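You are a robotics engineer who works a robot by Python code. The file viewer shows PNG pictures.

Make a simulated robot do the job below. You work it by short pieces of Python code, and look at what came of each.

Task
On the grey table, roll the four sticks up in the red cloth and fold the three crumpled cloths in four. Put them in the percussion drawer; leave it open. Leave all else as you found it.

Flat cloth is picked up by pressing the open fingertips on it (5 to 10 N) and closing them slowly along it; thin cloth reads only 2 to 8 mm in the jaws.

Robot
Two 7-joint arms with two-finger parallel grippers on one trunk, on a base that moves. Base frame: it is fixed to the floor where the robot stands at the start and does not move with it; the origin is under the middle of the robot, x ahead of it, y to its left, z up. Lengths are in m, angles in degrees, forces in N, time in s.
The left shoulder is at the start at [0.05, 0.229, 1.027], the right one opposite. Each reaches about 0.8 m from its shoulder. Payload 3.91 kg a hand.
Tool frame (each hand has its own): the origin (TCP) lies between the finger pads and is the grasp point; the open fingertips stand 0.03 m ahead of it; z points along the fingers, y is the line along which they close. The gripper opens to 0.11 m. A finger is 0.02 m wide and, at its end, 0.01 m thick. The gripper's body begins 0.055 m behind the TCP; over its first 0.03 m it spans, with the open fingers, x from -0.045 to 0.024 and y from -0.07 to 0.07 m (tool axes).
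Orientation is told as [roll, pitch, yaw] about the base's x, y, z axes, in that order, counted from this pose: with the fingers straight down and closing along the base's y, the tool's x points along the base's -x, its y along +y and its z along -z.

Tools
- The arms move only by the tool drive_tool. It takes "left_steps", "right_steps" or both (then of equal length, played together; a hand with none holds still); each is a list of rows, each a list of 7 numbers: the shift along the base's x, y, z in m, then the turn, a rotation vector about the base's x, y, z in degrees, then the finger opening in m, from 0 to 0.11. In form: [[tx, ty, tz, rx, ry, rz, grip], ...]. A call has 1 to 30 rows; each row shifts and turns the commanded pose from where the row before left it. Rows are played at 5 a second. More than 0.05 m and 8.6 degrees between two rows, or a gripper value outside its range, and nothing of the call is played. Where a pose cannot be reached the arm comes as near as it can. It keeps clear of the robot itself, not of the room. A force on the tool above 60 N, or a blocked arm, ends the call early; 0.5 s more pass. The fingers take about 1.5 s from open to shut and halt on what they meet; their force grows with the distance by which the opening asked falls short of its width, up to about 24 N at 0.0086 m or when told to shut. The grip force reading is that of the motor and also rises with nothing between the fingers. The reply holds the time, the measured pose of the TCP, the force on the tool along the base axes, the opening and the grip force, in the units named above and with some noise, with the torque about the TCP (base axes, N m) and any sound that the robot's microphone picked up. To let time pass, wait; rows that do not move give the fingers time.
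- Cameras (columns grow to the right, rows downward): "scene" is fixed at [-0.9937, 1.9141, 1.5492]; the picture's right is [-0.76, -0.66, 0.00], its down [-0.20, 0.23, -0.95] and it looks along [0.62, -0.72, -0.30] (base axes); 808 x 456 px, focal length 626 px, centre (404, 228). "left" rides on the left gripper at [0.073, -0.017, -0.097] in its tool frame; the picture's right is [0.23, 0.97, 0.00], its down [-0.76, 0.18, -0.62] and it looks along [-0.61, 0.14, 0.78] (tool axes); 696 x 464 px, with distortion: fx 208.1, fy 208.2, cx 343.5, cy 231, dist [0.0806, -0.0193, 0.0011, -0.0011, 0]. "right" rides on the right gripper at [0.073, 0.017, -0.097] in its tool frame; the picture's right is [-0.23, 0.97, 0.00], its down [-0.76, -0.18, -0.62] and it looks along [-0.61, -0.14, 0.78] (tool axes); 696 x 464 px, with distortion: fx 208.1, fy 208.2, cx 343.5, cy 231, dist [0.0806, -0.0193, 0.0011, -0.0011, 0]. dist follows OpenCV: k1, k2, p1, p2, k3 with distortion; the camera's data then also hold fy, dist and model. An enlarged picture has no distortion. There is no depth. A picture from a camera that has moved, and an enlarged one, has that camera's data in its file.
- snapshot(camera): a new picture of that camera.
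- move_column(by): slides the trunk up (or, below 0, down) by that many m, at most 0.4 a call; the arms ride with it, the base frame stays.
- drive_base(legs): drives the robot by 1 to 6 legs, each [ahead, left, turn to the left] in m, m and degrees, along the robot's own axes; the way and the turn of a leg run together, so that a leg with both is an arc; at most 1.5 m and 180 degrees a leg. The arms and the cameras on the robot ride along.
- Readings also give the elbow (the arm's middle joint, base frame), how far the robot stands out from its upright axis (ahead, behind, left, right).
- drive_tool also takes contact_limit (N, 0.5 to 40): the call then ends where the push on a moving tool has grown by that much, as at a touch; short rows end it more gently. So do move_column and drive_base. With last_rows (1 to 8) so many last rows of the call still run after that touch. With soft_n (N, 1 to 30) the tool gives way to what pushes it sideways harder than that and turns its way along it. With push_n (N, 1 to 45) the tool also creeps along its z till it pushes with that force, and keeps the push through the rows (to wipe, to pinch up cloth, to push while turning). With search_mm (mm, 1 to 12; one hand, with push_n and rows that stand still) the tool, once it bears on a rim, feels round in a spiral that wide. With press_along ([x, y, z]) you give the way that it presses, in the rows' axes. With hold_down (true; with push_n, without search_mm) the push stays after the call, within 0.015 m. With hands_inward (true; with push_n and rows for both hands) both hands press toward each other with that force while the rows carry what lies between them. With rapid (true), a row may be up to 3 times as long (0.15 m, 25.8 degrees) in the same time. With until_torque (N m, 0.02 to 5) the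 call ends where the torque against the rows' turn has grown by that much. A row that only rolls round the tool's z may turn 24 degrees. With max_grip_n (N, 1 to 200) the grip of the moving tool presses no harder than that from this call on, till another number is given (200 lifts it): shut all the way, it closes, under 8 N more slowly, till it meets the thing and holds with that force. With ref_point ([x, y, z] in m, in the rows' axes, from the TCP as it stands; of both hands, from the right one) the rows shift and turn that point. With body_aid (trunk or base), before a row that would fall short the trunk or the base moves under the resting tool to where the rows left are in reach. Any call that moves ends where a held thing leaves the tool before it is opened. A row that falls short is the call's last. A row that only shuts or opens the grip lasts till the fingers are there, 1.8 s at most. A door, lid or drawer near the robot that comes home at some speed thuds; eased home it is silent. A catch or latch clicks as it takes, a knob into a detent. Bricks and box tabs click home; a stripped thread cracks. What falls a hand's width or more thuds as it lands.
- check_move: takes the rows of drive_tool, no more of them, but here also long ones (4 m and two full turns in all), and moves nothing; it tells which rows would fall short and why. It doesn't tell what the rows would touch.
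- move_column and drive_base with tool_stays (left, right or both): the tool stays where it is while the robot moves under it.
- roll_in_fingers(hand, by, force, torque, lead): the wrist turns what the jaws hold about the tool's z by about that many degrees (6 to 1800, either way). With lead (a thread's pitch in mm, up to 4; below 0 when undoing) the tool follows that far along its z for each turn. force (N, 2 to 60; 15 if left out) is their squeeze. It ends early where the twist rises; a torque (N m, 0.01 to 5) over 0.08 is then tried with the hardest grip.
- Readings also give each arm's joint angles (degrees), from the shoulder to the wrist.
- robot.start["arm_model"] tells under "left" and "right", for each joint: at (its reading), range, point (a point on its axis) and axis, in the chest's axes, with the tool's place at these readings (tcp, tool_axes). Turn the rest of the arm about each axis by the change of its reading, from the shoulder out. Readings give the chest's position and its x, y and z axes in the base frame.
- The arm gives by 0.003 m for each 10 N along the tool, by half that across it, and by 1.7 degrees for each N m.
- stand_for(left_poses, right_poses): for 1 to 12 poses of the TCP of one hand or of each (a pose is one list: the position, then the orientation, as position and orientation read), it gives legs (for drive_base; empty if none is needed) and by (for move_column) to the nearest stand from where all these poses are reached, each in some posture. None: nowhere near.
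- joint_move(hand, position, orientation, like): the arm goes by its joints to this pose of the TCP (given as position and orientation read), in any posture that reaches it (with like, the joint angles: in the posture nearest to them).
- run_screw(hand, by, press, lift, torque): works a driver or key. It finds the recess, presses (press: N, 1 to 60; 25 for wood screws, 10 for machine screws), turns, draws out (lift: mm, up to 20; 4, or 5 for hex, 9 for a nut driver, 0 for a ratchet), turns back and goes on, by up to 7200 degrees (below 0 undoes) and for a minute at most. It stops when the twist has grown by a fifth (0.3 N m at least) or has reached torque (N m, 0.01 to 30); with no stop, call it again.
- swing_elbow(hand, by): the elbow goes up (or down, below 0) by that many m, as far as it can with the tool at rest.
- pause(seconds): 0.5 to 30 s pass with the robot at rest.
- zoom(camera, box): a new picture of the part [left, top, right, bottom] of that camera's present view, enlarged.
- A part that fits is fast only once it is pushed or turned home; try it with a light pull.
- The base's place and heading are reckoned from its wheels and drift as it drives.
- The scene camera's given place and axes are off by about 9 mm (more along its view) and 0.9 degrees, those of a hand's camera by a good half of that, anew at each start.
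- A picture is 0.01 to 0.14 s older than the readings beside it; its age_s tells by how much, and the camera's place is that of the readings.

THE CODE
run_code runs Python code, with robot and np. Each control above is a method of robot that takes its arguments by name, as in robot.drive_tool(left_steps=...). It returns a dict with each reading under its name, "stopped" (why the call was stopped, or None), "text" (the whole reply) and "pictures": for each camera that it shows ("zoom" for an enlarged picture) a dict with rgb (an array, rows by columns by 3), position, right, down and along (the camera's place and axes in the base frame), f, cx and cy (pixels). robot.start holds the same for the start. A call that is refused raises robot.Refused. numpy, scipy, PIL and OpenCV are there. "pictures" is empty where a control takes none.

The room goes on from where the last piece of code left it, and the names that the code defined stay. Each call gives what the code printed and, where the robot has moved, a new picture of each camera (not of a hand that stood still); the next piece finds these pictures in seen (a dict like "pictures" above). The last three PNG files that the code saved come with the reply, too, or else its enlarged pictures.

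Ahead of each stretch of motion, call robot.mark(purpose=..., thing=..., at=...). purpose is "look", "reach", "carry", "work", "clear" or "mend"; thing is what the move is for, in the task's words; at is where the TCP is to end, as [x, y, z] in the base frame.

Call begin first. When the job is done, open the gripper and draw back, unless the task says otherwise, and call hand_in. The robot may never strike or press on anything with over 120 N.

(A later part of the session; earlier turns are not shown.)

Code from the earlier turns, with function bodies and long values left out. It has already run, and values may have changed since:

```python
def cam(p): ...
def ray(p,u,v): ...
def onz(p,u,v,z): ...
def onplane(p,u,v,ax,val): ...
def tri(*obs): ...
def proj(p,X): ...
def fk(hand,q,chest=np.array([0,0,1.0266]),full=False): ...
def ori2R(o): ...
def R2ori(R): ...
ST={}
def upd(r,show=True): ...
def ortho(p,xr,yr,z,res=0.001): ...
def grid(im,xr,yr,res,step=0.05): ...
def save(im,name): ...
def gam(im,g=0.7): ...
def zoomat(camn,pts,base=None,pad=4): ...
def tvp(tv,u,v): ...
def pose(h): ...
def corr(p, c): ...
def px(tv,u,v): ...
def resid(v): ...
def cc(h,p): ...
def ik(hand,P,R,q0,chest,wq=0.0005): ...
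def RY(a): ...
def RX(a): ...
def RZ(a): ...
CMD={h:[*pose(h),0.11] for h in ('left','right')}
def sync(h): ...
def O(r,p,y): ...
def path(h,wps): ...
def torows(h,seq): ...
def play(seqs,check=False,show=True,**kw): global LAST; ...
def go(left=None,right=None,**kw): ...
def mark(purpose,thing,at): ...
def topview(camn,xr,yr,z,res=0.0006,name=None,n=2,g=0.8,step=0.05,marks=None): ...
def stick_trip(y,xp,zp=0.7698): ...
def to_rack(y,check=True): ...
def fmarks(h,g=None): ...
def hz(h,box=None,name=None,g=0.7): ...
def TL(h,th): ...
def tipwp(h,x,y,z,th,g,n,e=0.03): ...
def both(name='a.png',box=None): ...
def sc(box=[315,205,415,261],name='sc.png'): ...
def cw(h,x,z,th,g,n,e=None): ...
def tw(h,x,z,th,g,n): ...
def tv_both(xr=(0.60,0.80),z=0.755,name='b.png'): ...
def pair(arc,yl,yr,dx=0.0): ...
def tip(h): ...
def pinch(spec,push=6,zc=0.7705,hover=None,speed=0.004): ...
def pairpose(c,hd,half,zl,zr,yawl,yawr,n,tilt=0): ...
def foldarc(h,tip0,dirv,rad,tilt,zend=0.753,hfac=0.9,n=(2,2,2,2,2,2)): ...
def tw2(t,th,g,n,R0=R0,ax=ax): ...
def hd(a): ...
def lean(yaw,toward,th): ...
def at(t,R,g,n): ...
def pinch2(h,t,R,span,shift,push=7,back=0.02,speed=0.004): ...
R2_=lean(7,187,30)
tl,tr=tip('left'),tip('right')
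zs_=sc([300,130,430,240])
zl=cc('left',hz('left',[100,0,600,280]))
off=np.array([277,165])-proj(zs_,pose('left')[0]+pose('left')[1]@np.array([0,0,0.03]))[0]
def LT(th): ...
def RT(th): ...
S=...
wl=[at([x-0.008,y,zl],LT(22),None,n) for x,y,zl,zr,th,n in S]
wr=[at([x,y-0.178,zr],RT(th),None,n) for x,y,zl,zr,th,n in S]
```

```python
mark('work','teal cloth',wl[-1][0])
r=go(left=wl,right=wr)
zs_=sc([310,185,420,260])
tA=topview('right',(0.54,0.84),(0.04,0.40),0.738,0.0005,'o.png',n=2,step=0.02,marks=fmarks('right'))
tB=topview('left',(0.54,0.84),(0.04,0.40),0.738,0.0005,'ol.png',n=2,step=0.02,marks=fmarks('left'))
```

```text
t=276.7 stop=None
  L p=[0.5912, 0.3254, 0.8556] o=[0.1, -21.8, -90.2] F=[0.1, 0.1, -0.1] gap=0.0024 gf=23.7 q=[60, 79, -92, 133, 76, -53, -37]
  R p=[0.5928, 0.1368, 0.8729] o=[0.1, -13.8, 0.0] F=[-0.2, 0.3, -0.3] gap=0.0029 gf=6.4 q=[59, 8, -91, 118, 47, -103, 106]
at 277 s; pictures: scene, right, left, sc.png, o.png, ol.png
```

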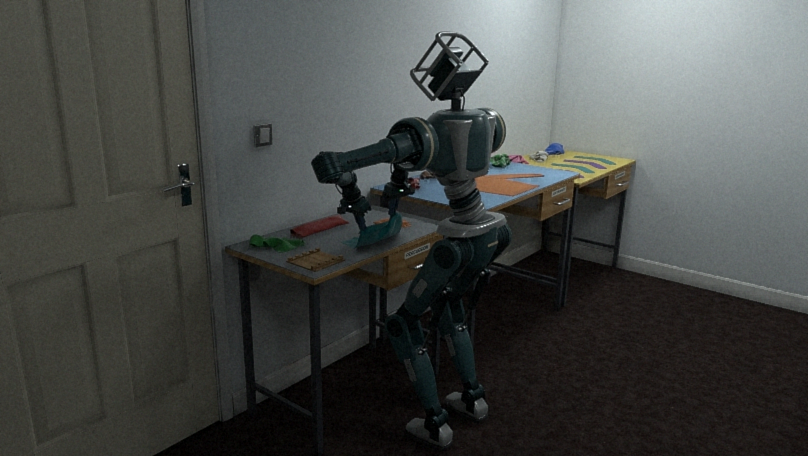

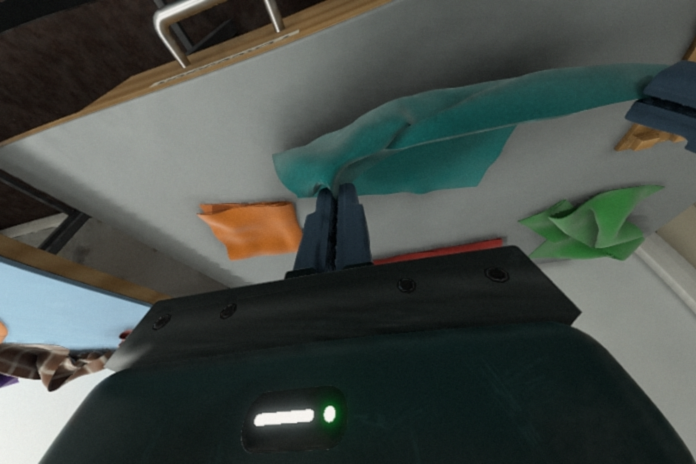

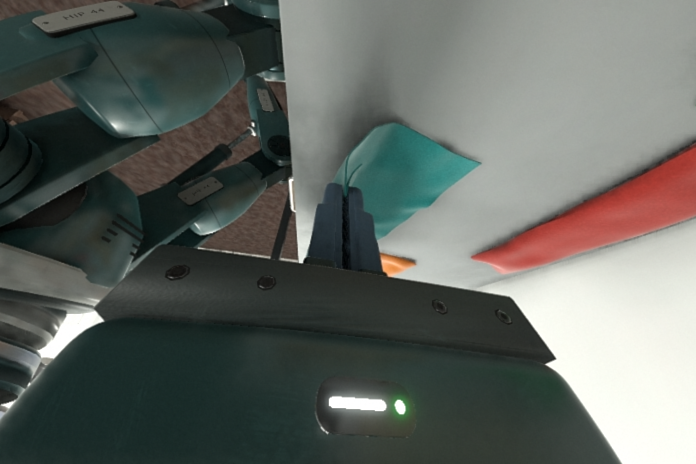

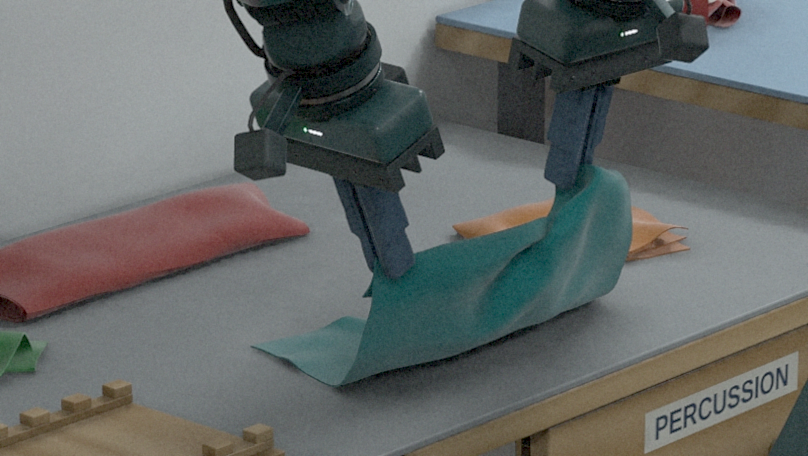

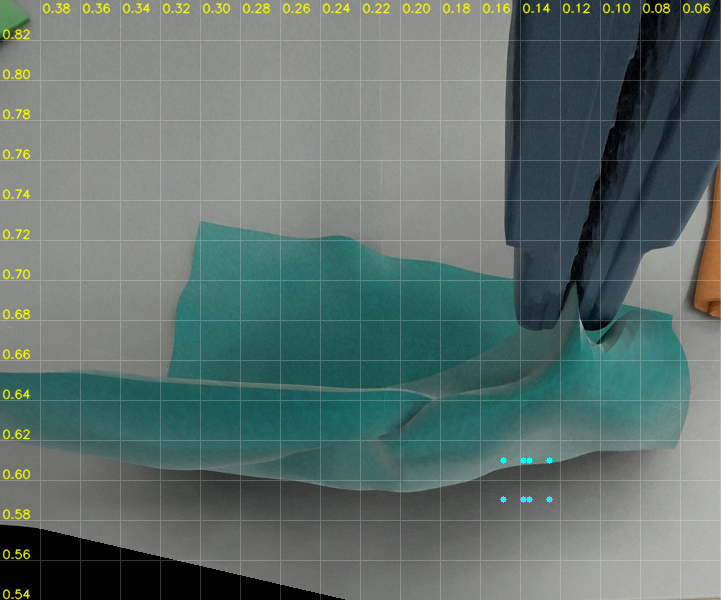

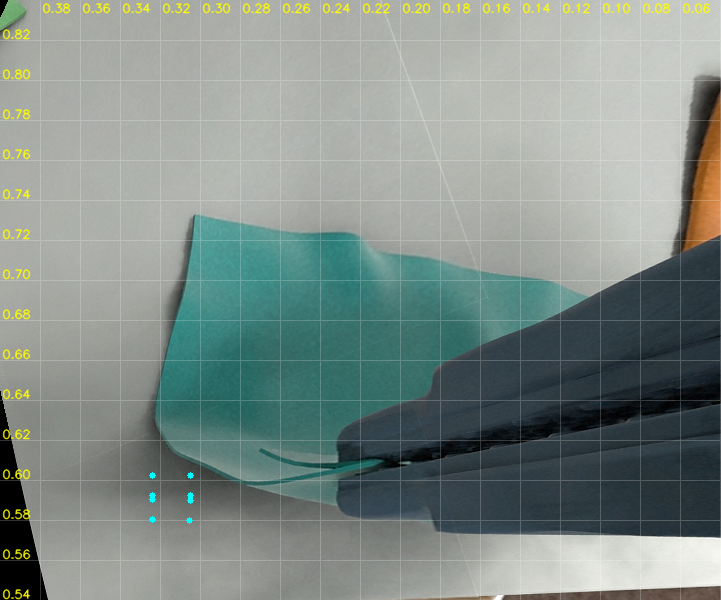

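```python
for h in ('left','right'): sync(h)
RLf=lean(-101,79,26);RRf=lean(-11,169,28)
wl=[at([0.628,0.308,0.822],lean(-95,85,24),None,3),at([0.662,0.301,0.79],lean(-99,81,26),None,3),at([0.676,0.298,0.762],RLf,None,3)]
wr=[at([0.625,0.128,0.838],lean(-5,175,20),None,3),at([0.662,0.12,0.805],lean(-9,171,26),None,3),at([0.678,0.117,0.768],RRf,None,3)]
go(left=wl,right=wr,check=True)
mark('work','teal cloth',wl[-1][0])
r=go(left=wl,right=wr)
zs_=sc([335,205,415,250])
tA=topview('right',(0.56,0.78),(0.02,0.22),0.742,0.0004,None,n=2,step=0.02,marks=fmarks('right'))
tB=topview('left',(0.56,0.78),(0.16,0.36),0.742,0.0004,None,n=2,step=0.02,marks=fmarks('left'))
save(np.hstack([tB['out'][:549],tA['out'][:549]]),'o.png')
```

```text
left rows 9 max step 0.018 1.8
right rows 9 max step 0.019 2.7
every row is in reach
t=279.3 stop=None
  L p=[0.679, 0.3116, 0.789] o=[0.1, -26.1, -101.0] F=[0.1, -0.1, 0.0] gap=0.0024 gf=24.0 q=[59, 61, -93, 105, 92, -51, -64]
  R p=[0.6648, 0.1199, 0.7939] o=[0.1, -27.9, -11.2] F=[-0.5, 0.1, 0.2] gap=0.0029 gf=6.3 q=[59, 8, -104, 104, 30, -93, 114]
at 279 s; pictures: scene, right, left, sc.png, o.png
```

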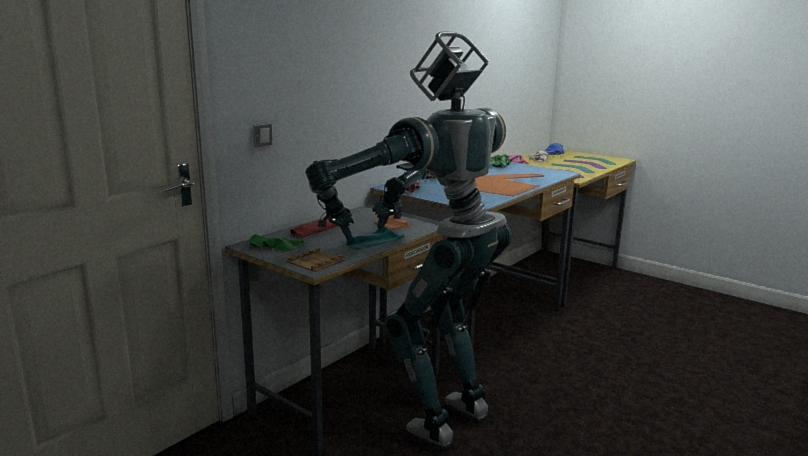

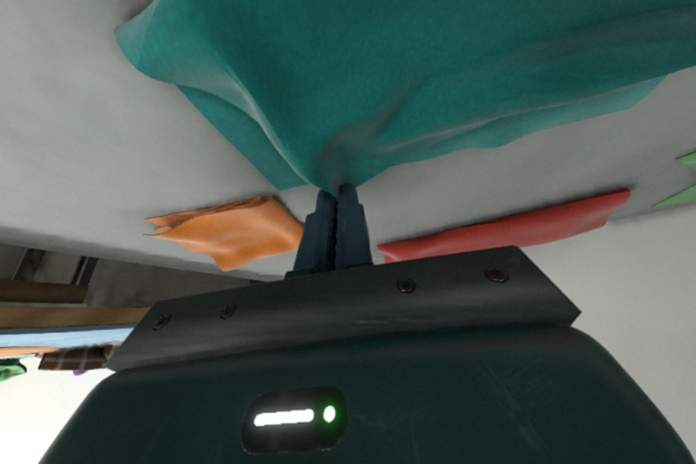

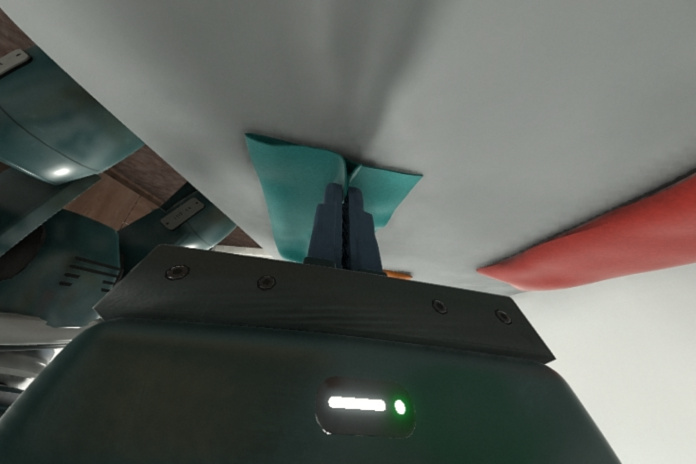

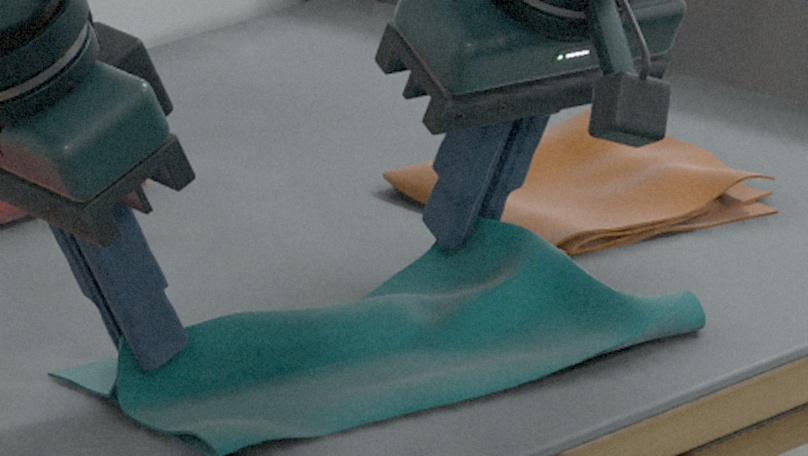

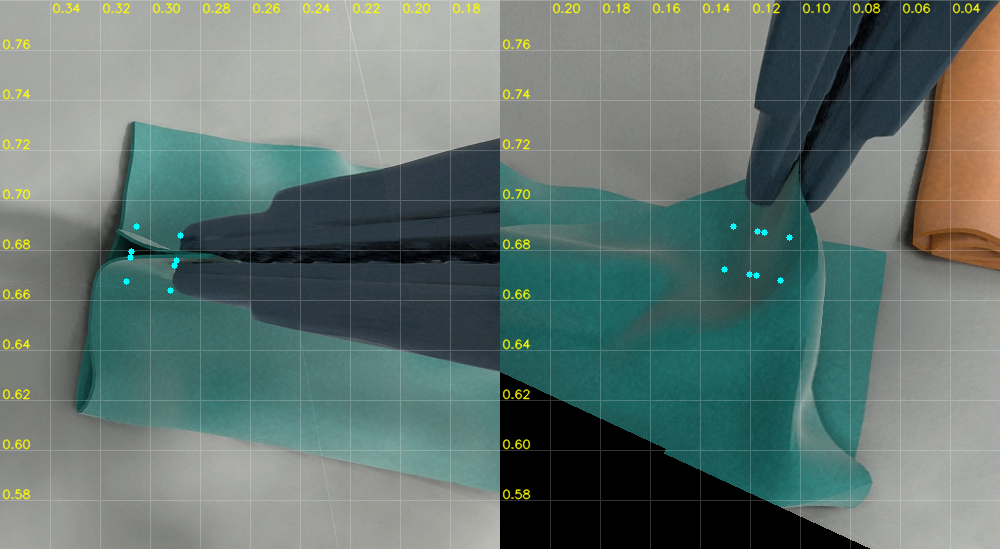

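```python
for h in ('left','right'): sync(h)
tl,tr=tip('left'),tip('right');eu=hd(78.8);ev=hd(168.8)
o=-0.010*eu-0.006*ev
wl=[at(tl+o+[0,0,0.002],RLf,None,2),at([tl[0],tl[1],0.7475],RLf,None,4)]
wr=[at(tr+o+[0,0,0.002],RRf,None,2),at([tr[0],tr[1],0.7475],RRf,None,4)]
r=go(left=wl,right=wr)
pl,pr=CMD['left'][0].copy(),CMD['right'][0].copy()
mark('work','teal cloth',pl-0.023*ev)
r=go(left=[(None,None,None,2),(pl-0.023*ev,None,0.048,8)],right=[(None,None,None,2),(pr-0.02*eu,None,0.043,8)],push_n=3,press_along=[0,0,-1])
for h in ('left','right'): sync(h)
tl,tr=tip('left'),tip('right')
mark('clear','teal cloth',tl+[0,0,0.08])
r=go(left=[at(tl+[0,0.004,0.02],RLf,None,2),at(tl+[0,0.02,0.07],lean(-95,85,12),None,3)],right=[at(tr+[-0.004,0,0.02],RRf,None,2),at(tr+[-0.02,0.01,0.07],lean(-11,169,10),None,3)])
zs_=sc([335,205,415,250])
tA=topview('right',(0.54,0.78),(0.02,0.36),0.742,0.0004,'o.png',n=2,step=0.02)
tB=topview('left',(0.54,0.78),(0.02,0.36),0.742,0.0004,'ol.png',n=2,step=0.02)
```

```text
t=281.0 stop=None
  L p=[0.6793, 0.3114, 0.7742] o=[0.1, -26.1, -101.0] F=[0.1, -0.2, 0.0] gap=0.0024 gf=23.5 q=[58, 60, -93, 103, 92, -50, -66]
  R p=[0.6649, 0.1208, 0.7741] o=[0.1, -27.8, -11.2] F=[-0.6, 0.0, 0.3] gap=0.0029 gf=5.8 q=[57, 8, -104, 102, 28, -91, 114]
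t=283.5 stop=None
  L p=[0.7014, 0.3061, 0.7729] o=[-0.2, -26.0, -101.0] F=[-1.0, -0.8, 2.7] gap=0.0481 gf=0.0 q=[58, 56, -92, 98, 93, -52, -67]
  R p=[0.6604, 0.1016, 0.772] o=[0.0, -28.2, -11.0] F=[-0.2, 1.4, 2.2] gap=0.0435 gf=0.0 q=[57, 11, -105, 105, 26, -91, 114]
  off left [-0.2 -1.  -1.6] 0.2
  off right [-0.5  1.3 -2. ] 0.2
t=285.1 stop=None
  L p=[0.7, 0.3205, 0.8437] o=[0.2, -12.3, -95.0] F=[-0.1, -0.2, -0.2] gap=0.0482 gf=0.0 q=[68, 60, -92, 112, 80, -66, -43]
  R p=[0.649, 0.1093, 0.8442] o=[0.1, -9.8, -10.9] F=[-0.3, 0.3, -0.3] gap=0.0435 gf=0.1 q=[61, 14, -91, 110, 51, -95, 106]
  off left [ 0.7  1.1 -1.6] 0.4
at 285 s; pictures: scene, right, left, sc.png, o.png, ol.png
```

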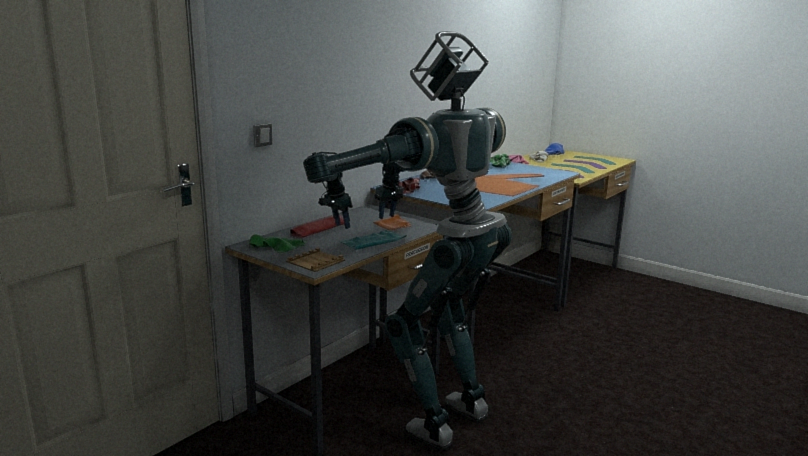

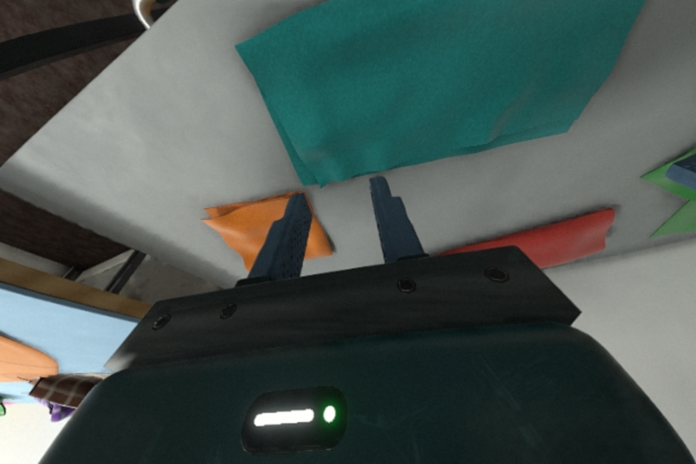

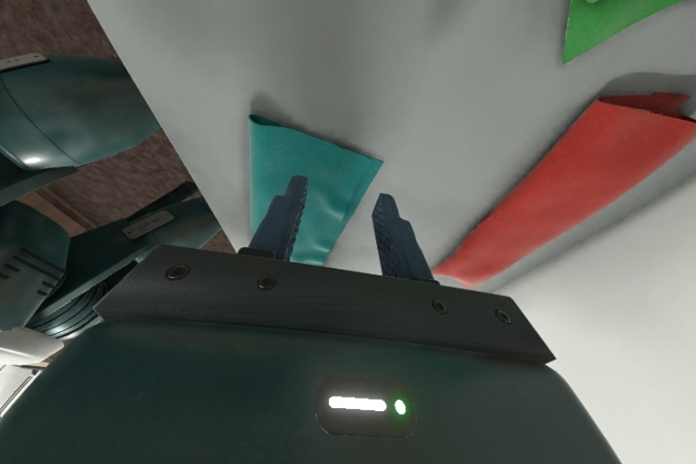

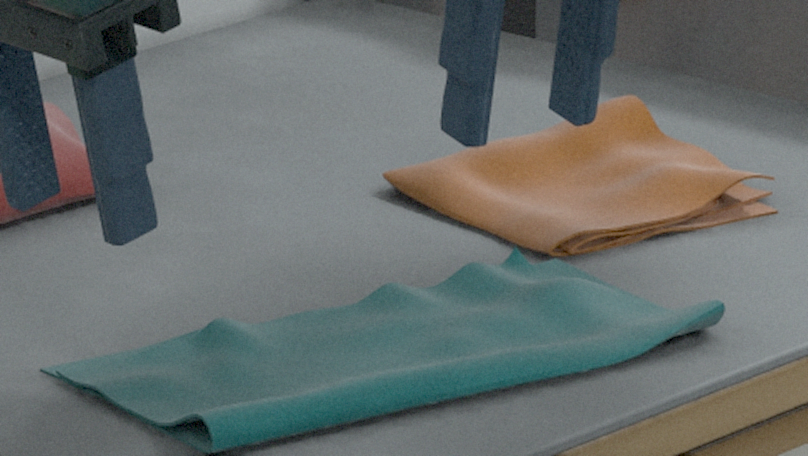

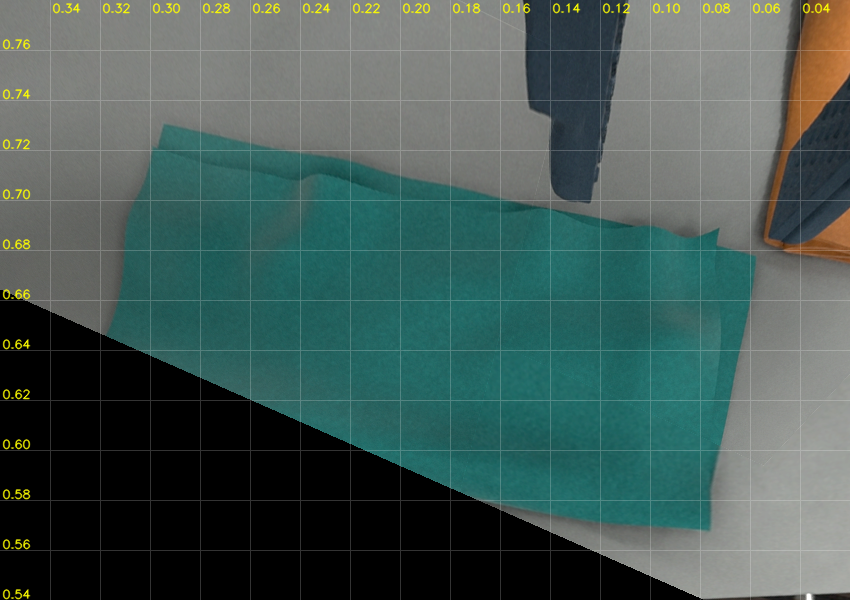

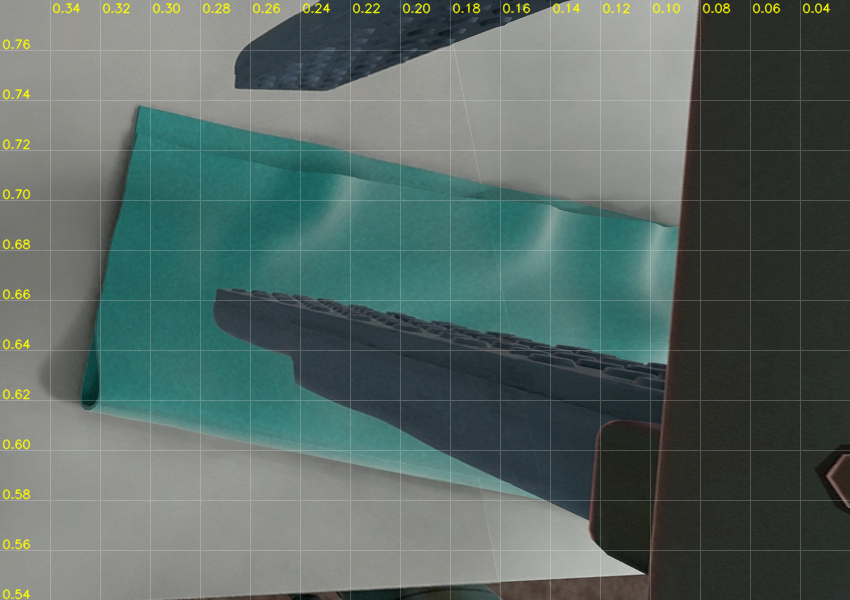

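```python
for h in ('left','right'): sync(h)
wl=[([0.685,0.30,0.835],O(0,0,-53),0.052,6),([0.670,0.285,0.797],O(0,0,-11),0.052,5)]
wr=[([0.655,0.0,0.89],O(0,0,-5),0.05,6),([0.66,-0.08,0.91],O(0,0,0),0.05,5)]
go(left=wl,right=wr,check=True)
mark('reach','teal cloth',[0.67,0.285,0.772])
r=go(left=wl,right=wr)
tA=topview('left',(0.57,0.77),(0.18,0.38),0.742,0.0003,'o.png',n=2,step=0.02,marks=fmarks('left'))
```

```text
left rows 11 max step 0.011 8.4
right rows 11 max step 0.021 1.9
every row is in reach
t=287.8 stop=None
  L p=[0.6694, 0.2842, 0.7974] o=[0.1, 0.2, -11.0] F=[0.0, -0.1, -0.3] gap=0.0512 gf=0.1 q=[60, 49, -92, 114, 61, -77, 58]
  R p=[0.6601, -0.0803, 0.91] o=[-0.1, 0.0, -0.2] F=[-0.1, 0.4, -0.5] gap=0.0495 gf=0.0 q=[66, 52, -79, 126, 73, -92, 72]
at 288 s; pictures: scene, right, left, o.png
```

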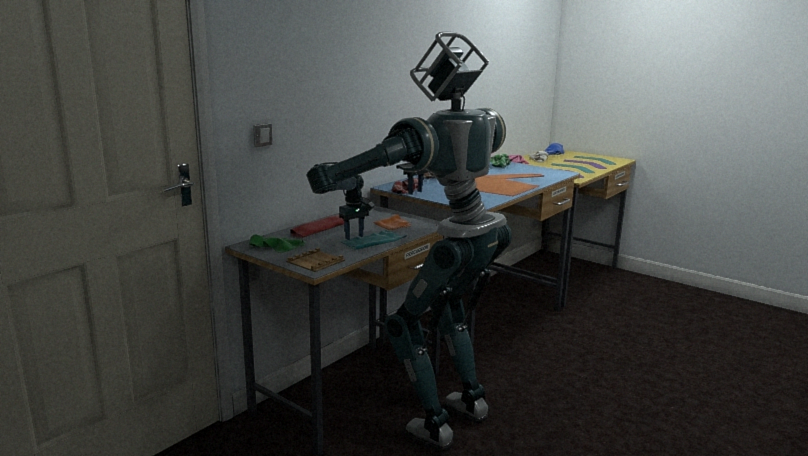

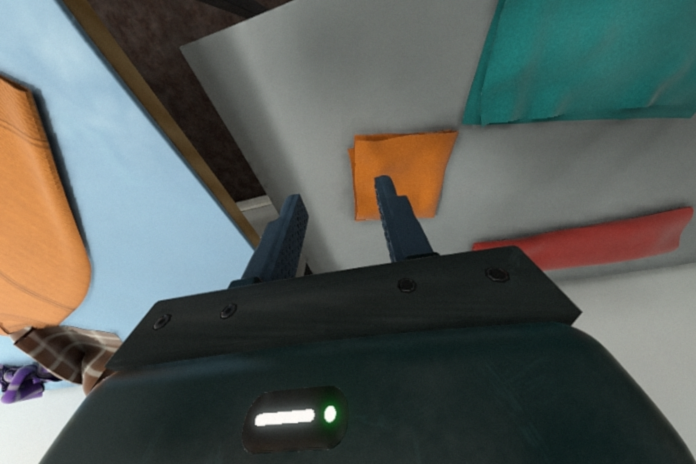

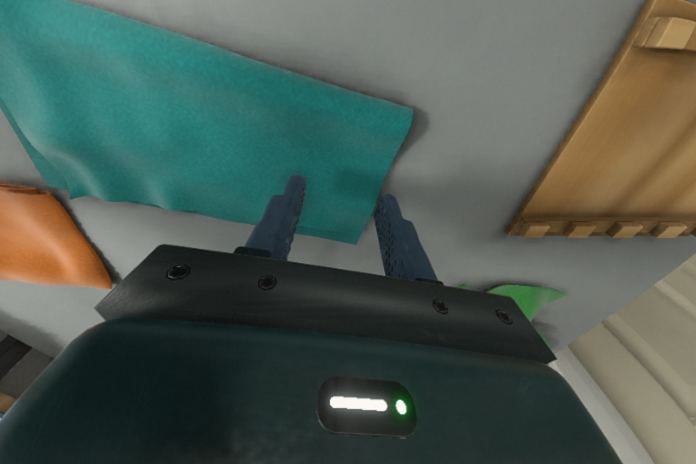

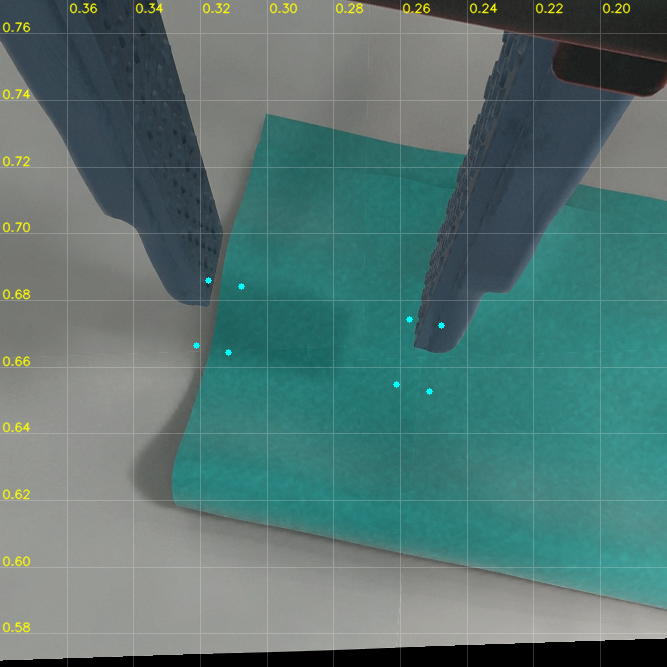

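```python
sync('left');eu=hd(78.8)
r=pinch({'left':([0.673,0.2840],O(0,0,-11),0.052,(-0.022*eu)[:2])},zc=0.7725,push=7)
hz('left',[200,60,480,264],'a.png');zs_=sc([335,205,415,255])
```

```text
press {'left': (0.7719, 7.2)}
t=297.7 stop=None
  L p=[0.6698, 0.2618, 0.7711] o=[-0.1, -0.2, -11.0] F=[-1.0, -0.2, 9.1] gap=0.0037 gf=4.2 q=[57, 44, -92, 110, 58, -76, 60]
  R p=[0.6599, -0.0801, 0.9101] o=[-0.1, -0.1, -0.2] F=[-0.2, 0.4, -0.5] gap=0.0495 gf=0.0 q=[66, 52, -79, 126, 73, -92, 73]
at 298 s; pictures: scene, left, a.png, sc.png
```

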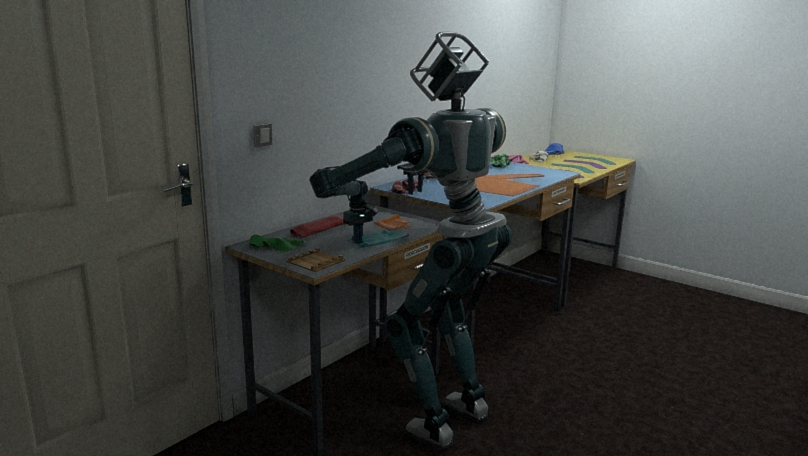

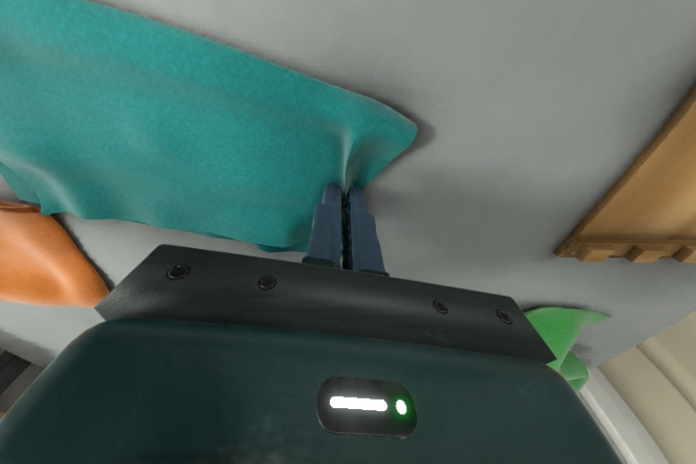

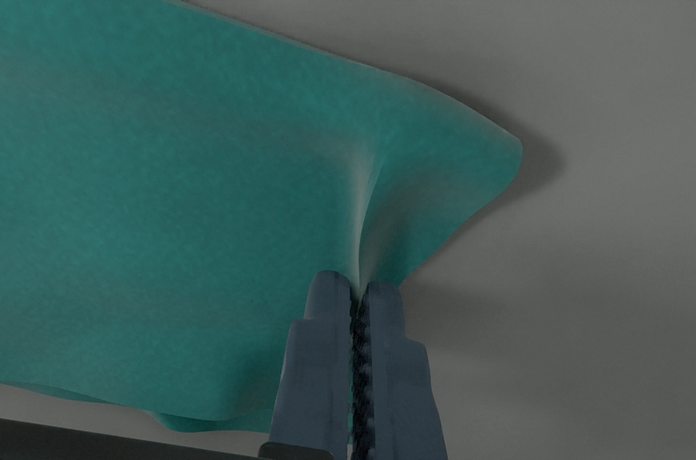

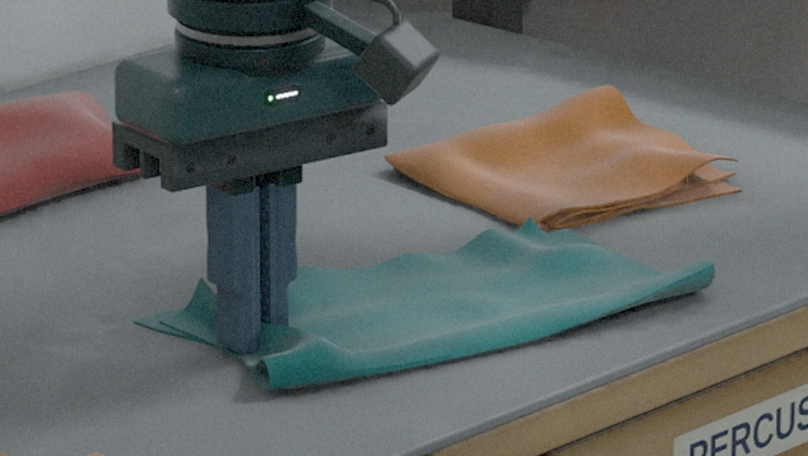

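```python
t0=tip('left')+[0,0,0.002]
w=foldarc('left',t0,-eu[:2],0.066,20,zend=0.757)
go(left=w,check=True)
mark('work','teal cloth',w[-1][0])
r=go(left=w[:3])
hz('left',[160,20,540,264],'a.png');zs_=sc([335,200,415,255])
```

```text
left rows 12 max step 0.019 1.7
every row is in reach
t=299.4 stop=None
  L p=[0.6545, 0.1927, 0.837] o=[9.7, 0.0, -11.0] F=[0.1, 0.1, -0.4] gap=0.0023 gf=24.0 q=[63, 29, -91, 114, 60, -97, 75]
  R p=[0.6602, -0.0799, 0.9101] o=[-0.1, 0.0, -0.2] F=[-0.2, 0.3, -0.6] gap=0.0495 gf=0.0 q=[66, 52, -79, 126, 73, -92, 73]
  off left [-1.5  0.8 -1. ] 0.3
at 300 s; pictures: scene, left, a.png, sc.png
```

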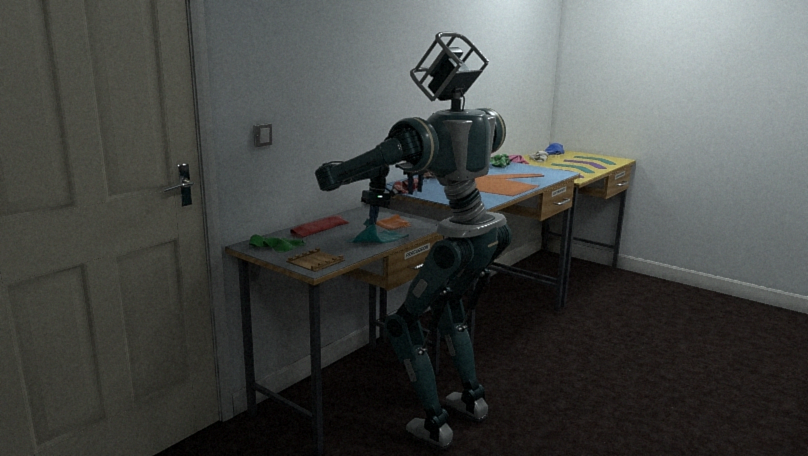

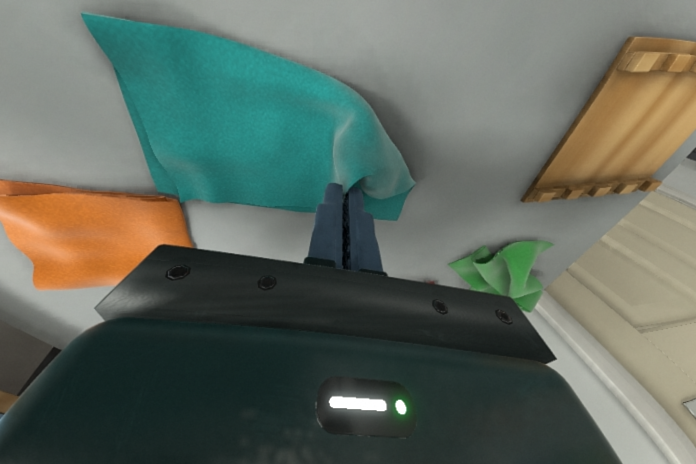

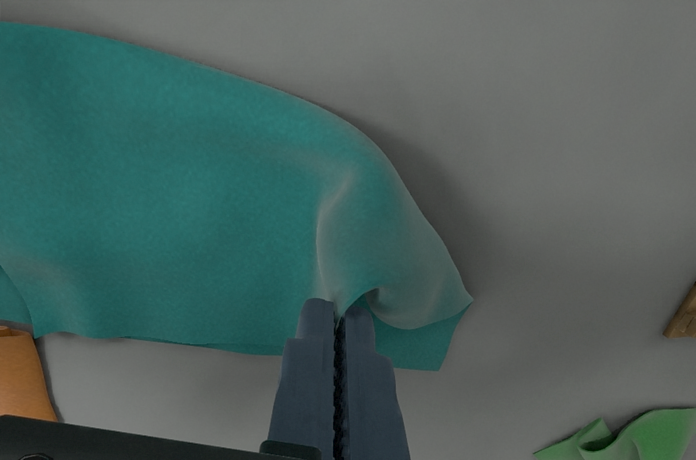

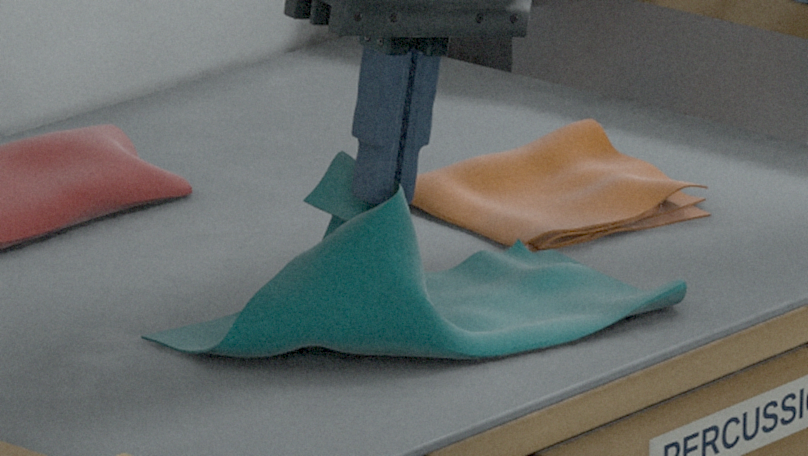

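```python
R0=O(0,0,-11)
mark('mend','teal cloth',[0.67,0.262,0.773])
back=[w[1],w[0],at(t0+[0.001,0,0.003],R0,None,3)]
r=go(left=back)
P=CMD['left'][0].copy();P[2]=0.7735
r=go(left=[(P,None,None,1),(P+0.014*eu,None,0.031,5),(P+0.018*eu+[0,0,0.01],None,0.039,2),(P+0.026*eu+[0,0,0.016],None,0.056,2)])
tA=topview('left',(0.57,0.77),(0.18,0.38),0.742,0.0003,'o.png',n=2,step=0.02,marks=fmarks('left'));zs_=sc([335,205,415,255])
```

```text
t=301.3 stop=None
  L p=[0.6699, 0.2627, 0.7727] o=[0.0, 0.2, -11.0] F=[0.1, -0.2, 0.0] gap=0.0023 gf=23.9 q=[56, 44, -91, 110, 58, -76, 60]
  R p=[0.6602, -0.08, 0.91] o=[-0.1, 0.0, -0.2] F=[-0.2, 0.3, -0.5] gap=0.0495 gf=0.1 q=[66, 52, -79, 126, 73, -92, 73]
  off left [-1.   1.  -1.4] 0.2
t=303.6 stop=None
  L p=[0.6746, 0.2883, 0.7884] o=[0.0, 0.2, -11.0] F=[0.1, 0.2, -0.3] gap=0.0560 gf=0.1 q=[58, 49, -90, 112, 61, -76, 56]
  R p=[0.6602, -0.0799, 0.91] o=[-0.1, 0.0, -0.2] F=[-0.3, 0.3, -0.6] gap=0.0495 gf=0.1 q=[66, 52, -79, 126, 73, -92, 73]
  off left [-1.3  1.1 -1.1] 0.2
at 304 s; pictures: scene, left, o.png, sc.png
```

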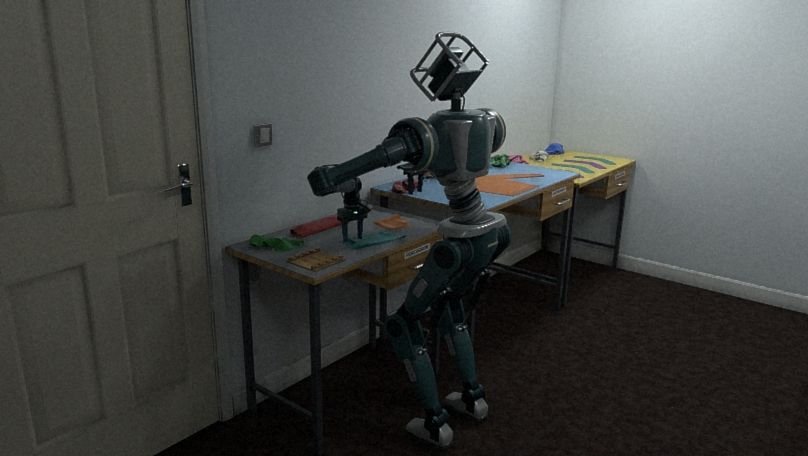

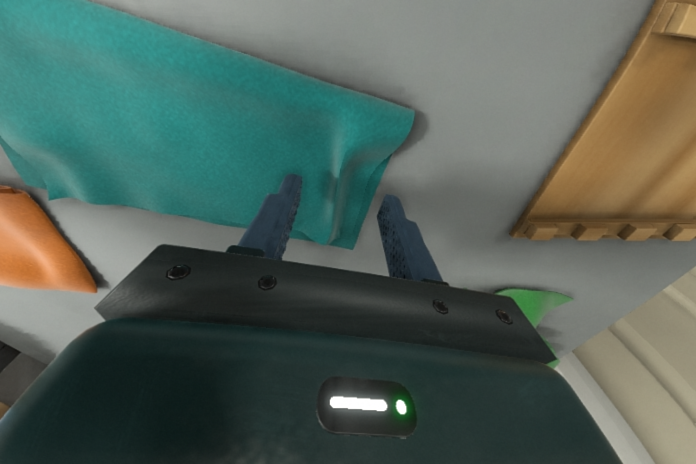

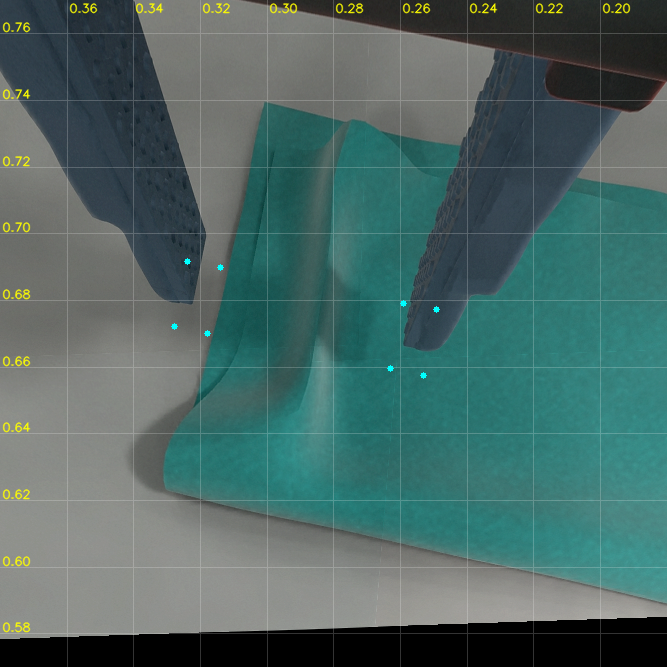

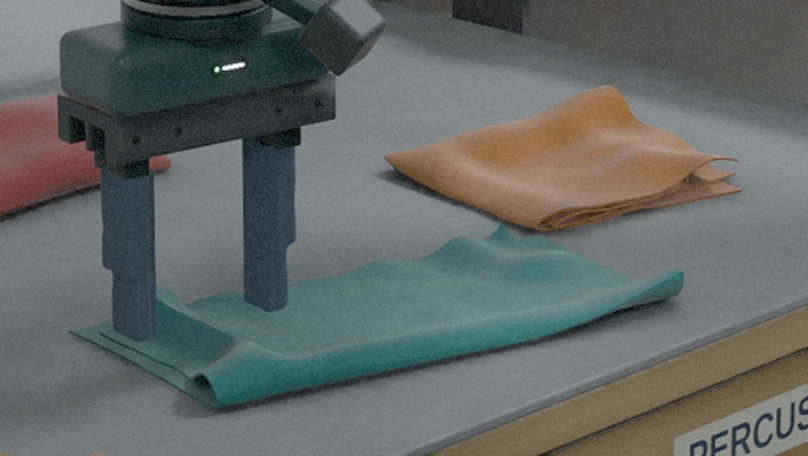

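```python
import inspect
print(pose('left'),ST['left_finger_gap'])
tv=topview('left',(0.54,0.80),(0.03,0.40),0.742,res=0.0005,name='a.png',marks=fmarks('left'))
z=hz('left',None,'b.png')
_=sc([230,185,455,312],'c.png')
```

```text
(array([0.6746, 0.2883, 0.7884]), array([[-0.9816,  0.1908, -0.0034],
       [ 0.1908,  0.9816,  0.0007],
       [ 0.0035,  0.    , -1.    ]])) 0.056
at 304 s; pictures: a.png, b.png, c.png
```

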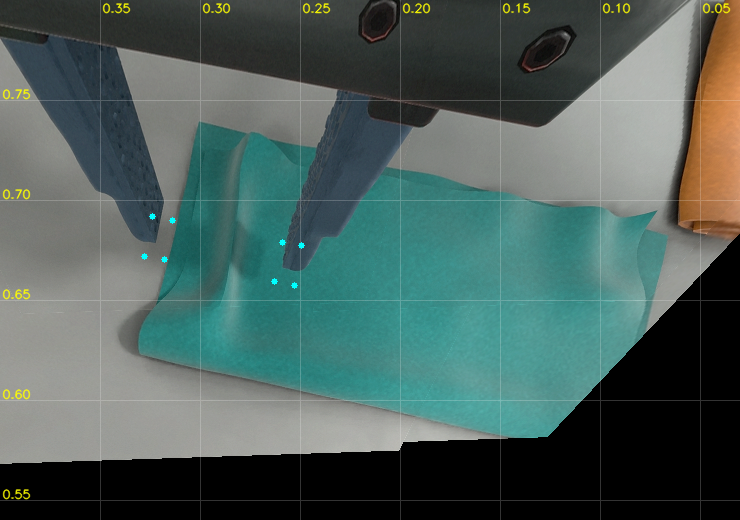

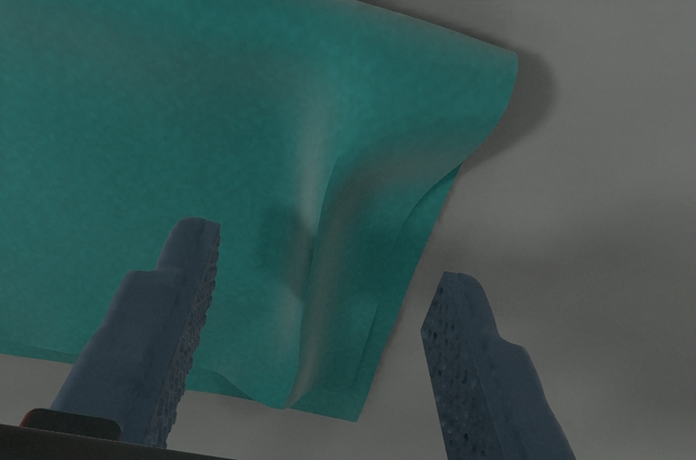

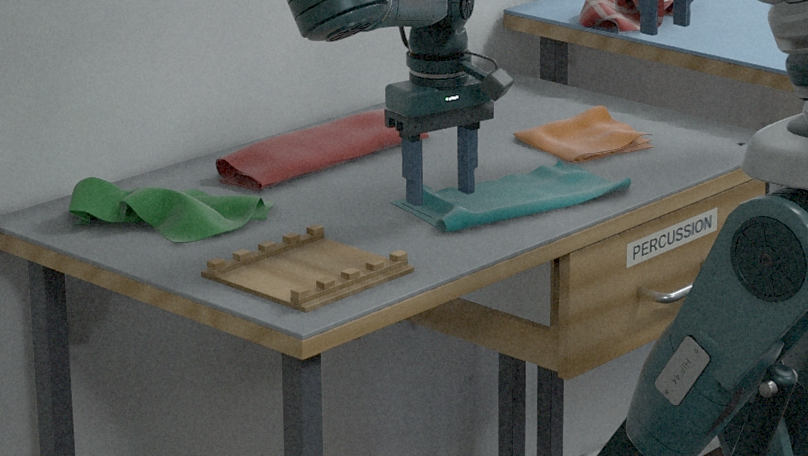

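```python
sync('left')
mark('reach','teal cloth',[0.6733,0.2817,0.771])
r=pinch({'left':([0.6733,0.2817],R0,0.056,-0.024*eu[:2])},push=7,zc=0.7725)
print(ST['left_finger_gap'],ST['left_finger_force'])
z=hz('left',None,'b.png')
_=sc([315,215,415,271],'c.png')
```

```text
press {'left': (0.7708, 9.5)}
t=309.3 stop=None
  L p=[0.67, 0.2584, 0.7709] o=[0.0, -0.4, -11.2] F=[0.9, 0.9, 5.2] gap=0.0037 gf=24.1 q=[56, 43, -91, 110, 57, -76, 60]
  R p=[0.6599, -0.08, 0.91] o=[-0.1, -0.1, -0.2] F=[-0.2, 0.3, -0.7] gap=0.0495 gf=0.1 q=[66, 52, -79, 126, 73, -92, 73]
0.0037 24.1
at 309 s; pictures: scene, left, b.png, c.png
```

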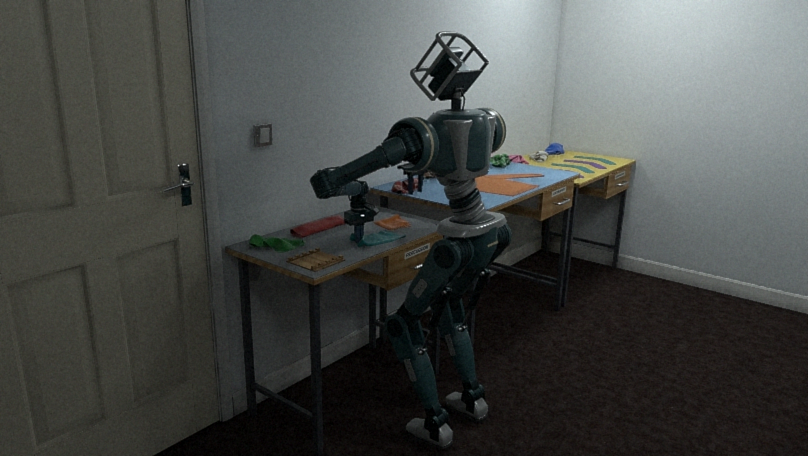

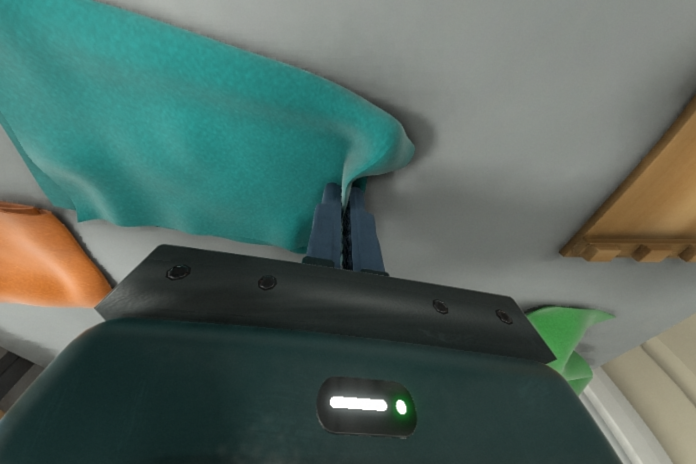

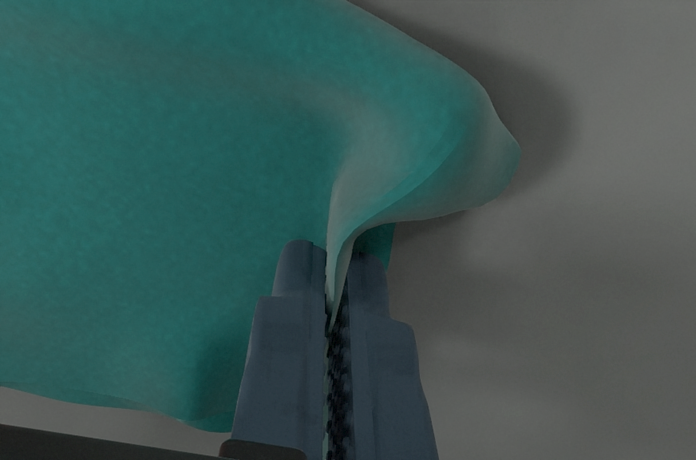

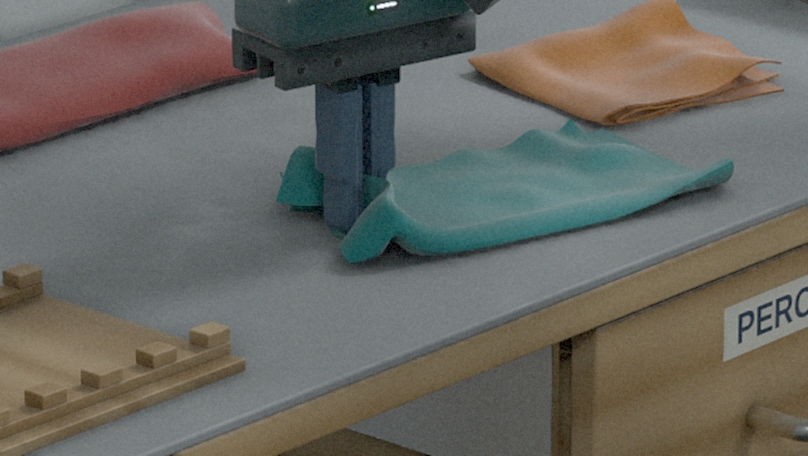

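```python
t0=tip('left')+[0,0,.002];print(t0)
W=foldarc('left',t0,-eu[:2],0.064,20,zend=0.757)
mark('work','teal cloth',W[-1][0])
r=go(left=W[:3])
z=hz('left',[150,40,550,308],'b.png')
_=sc([315,205,425,267],'c.png')
```

```text
[0.6702 0.2584 0.7409]
t=311.0 stop=None
  L p=[0.656, 0.1901, 0.8345] o=[9.8, -0.1, -11.2] F=[0.1, 0.1, -0.6] gap=0.0036 gf=23.8 q=[62, 28, -90, 113, 59, -97, 75]
  R p=[0.6602, -0.0799, 0.91] o=[-0.1, 0.0, -0.2] F=[-0.2, 0.3, -0.7] gap=0.0495 gf=0.1 q=[66, 51, -79, 126, 73, -92, 73]
  off left [-0.6 -0.4 -1.6] 0.4
at 311 s; pictures: scene, left, b.png, c.png
```

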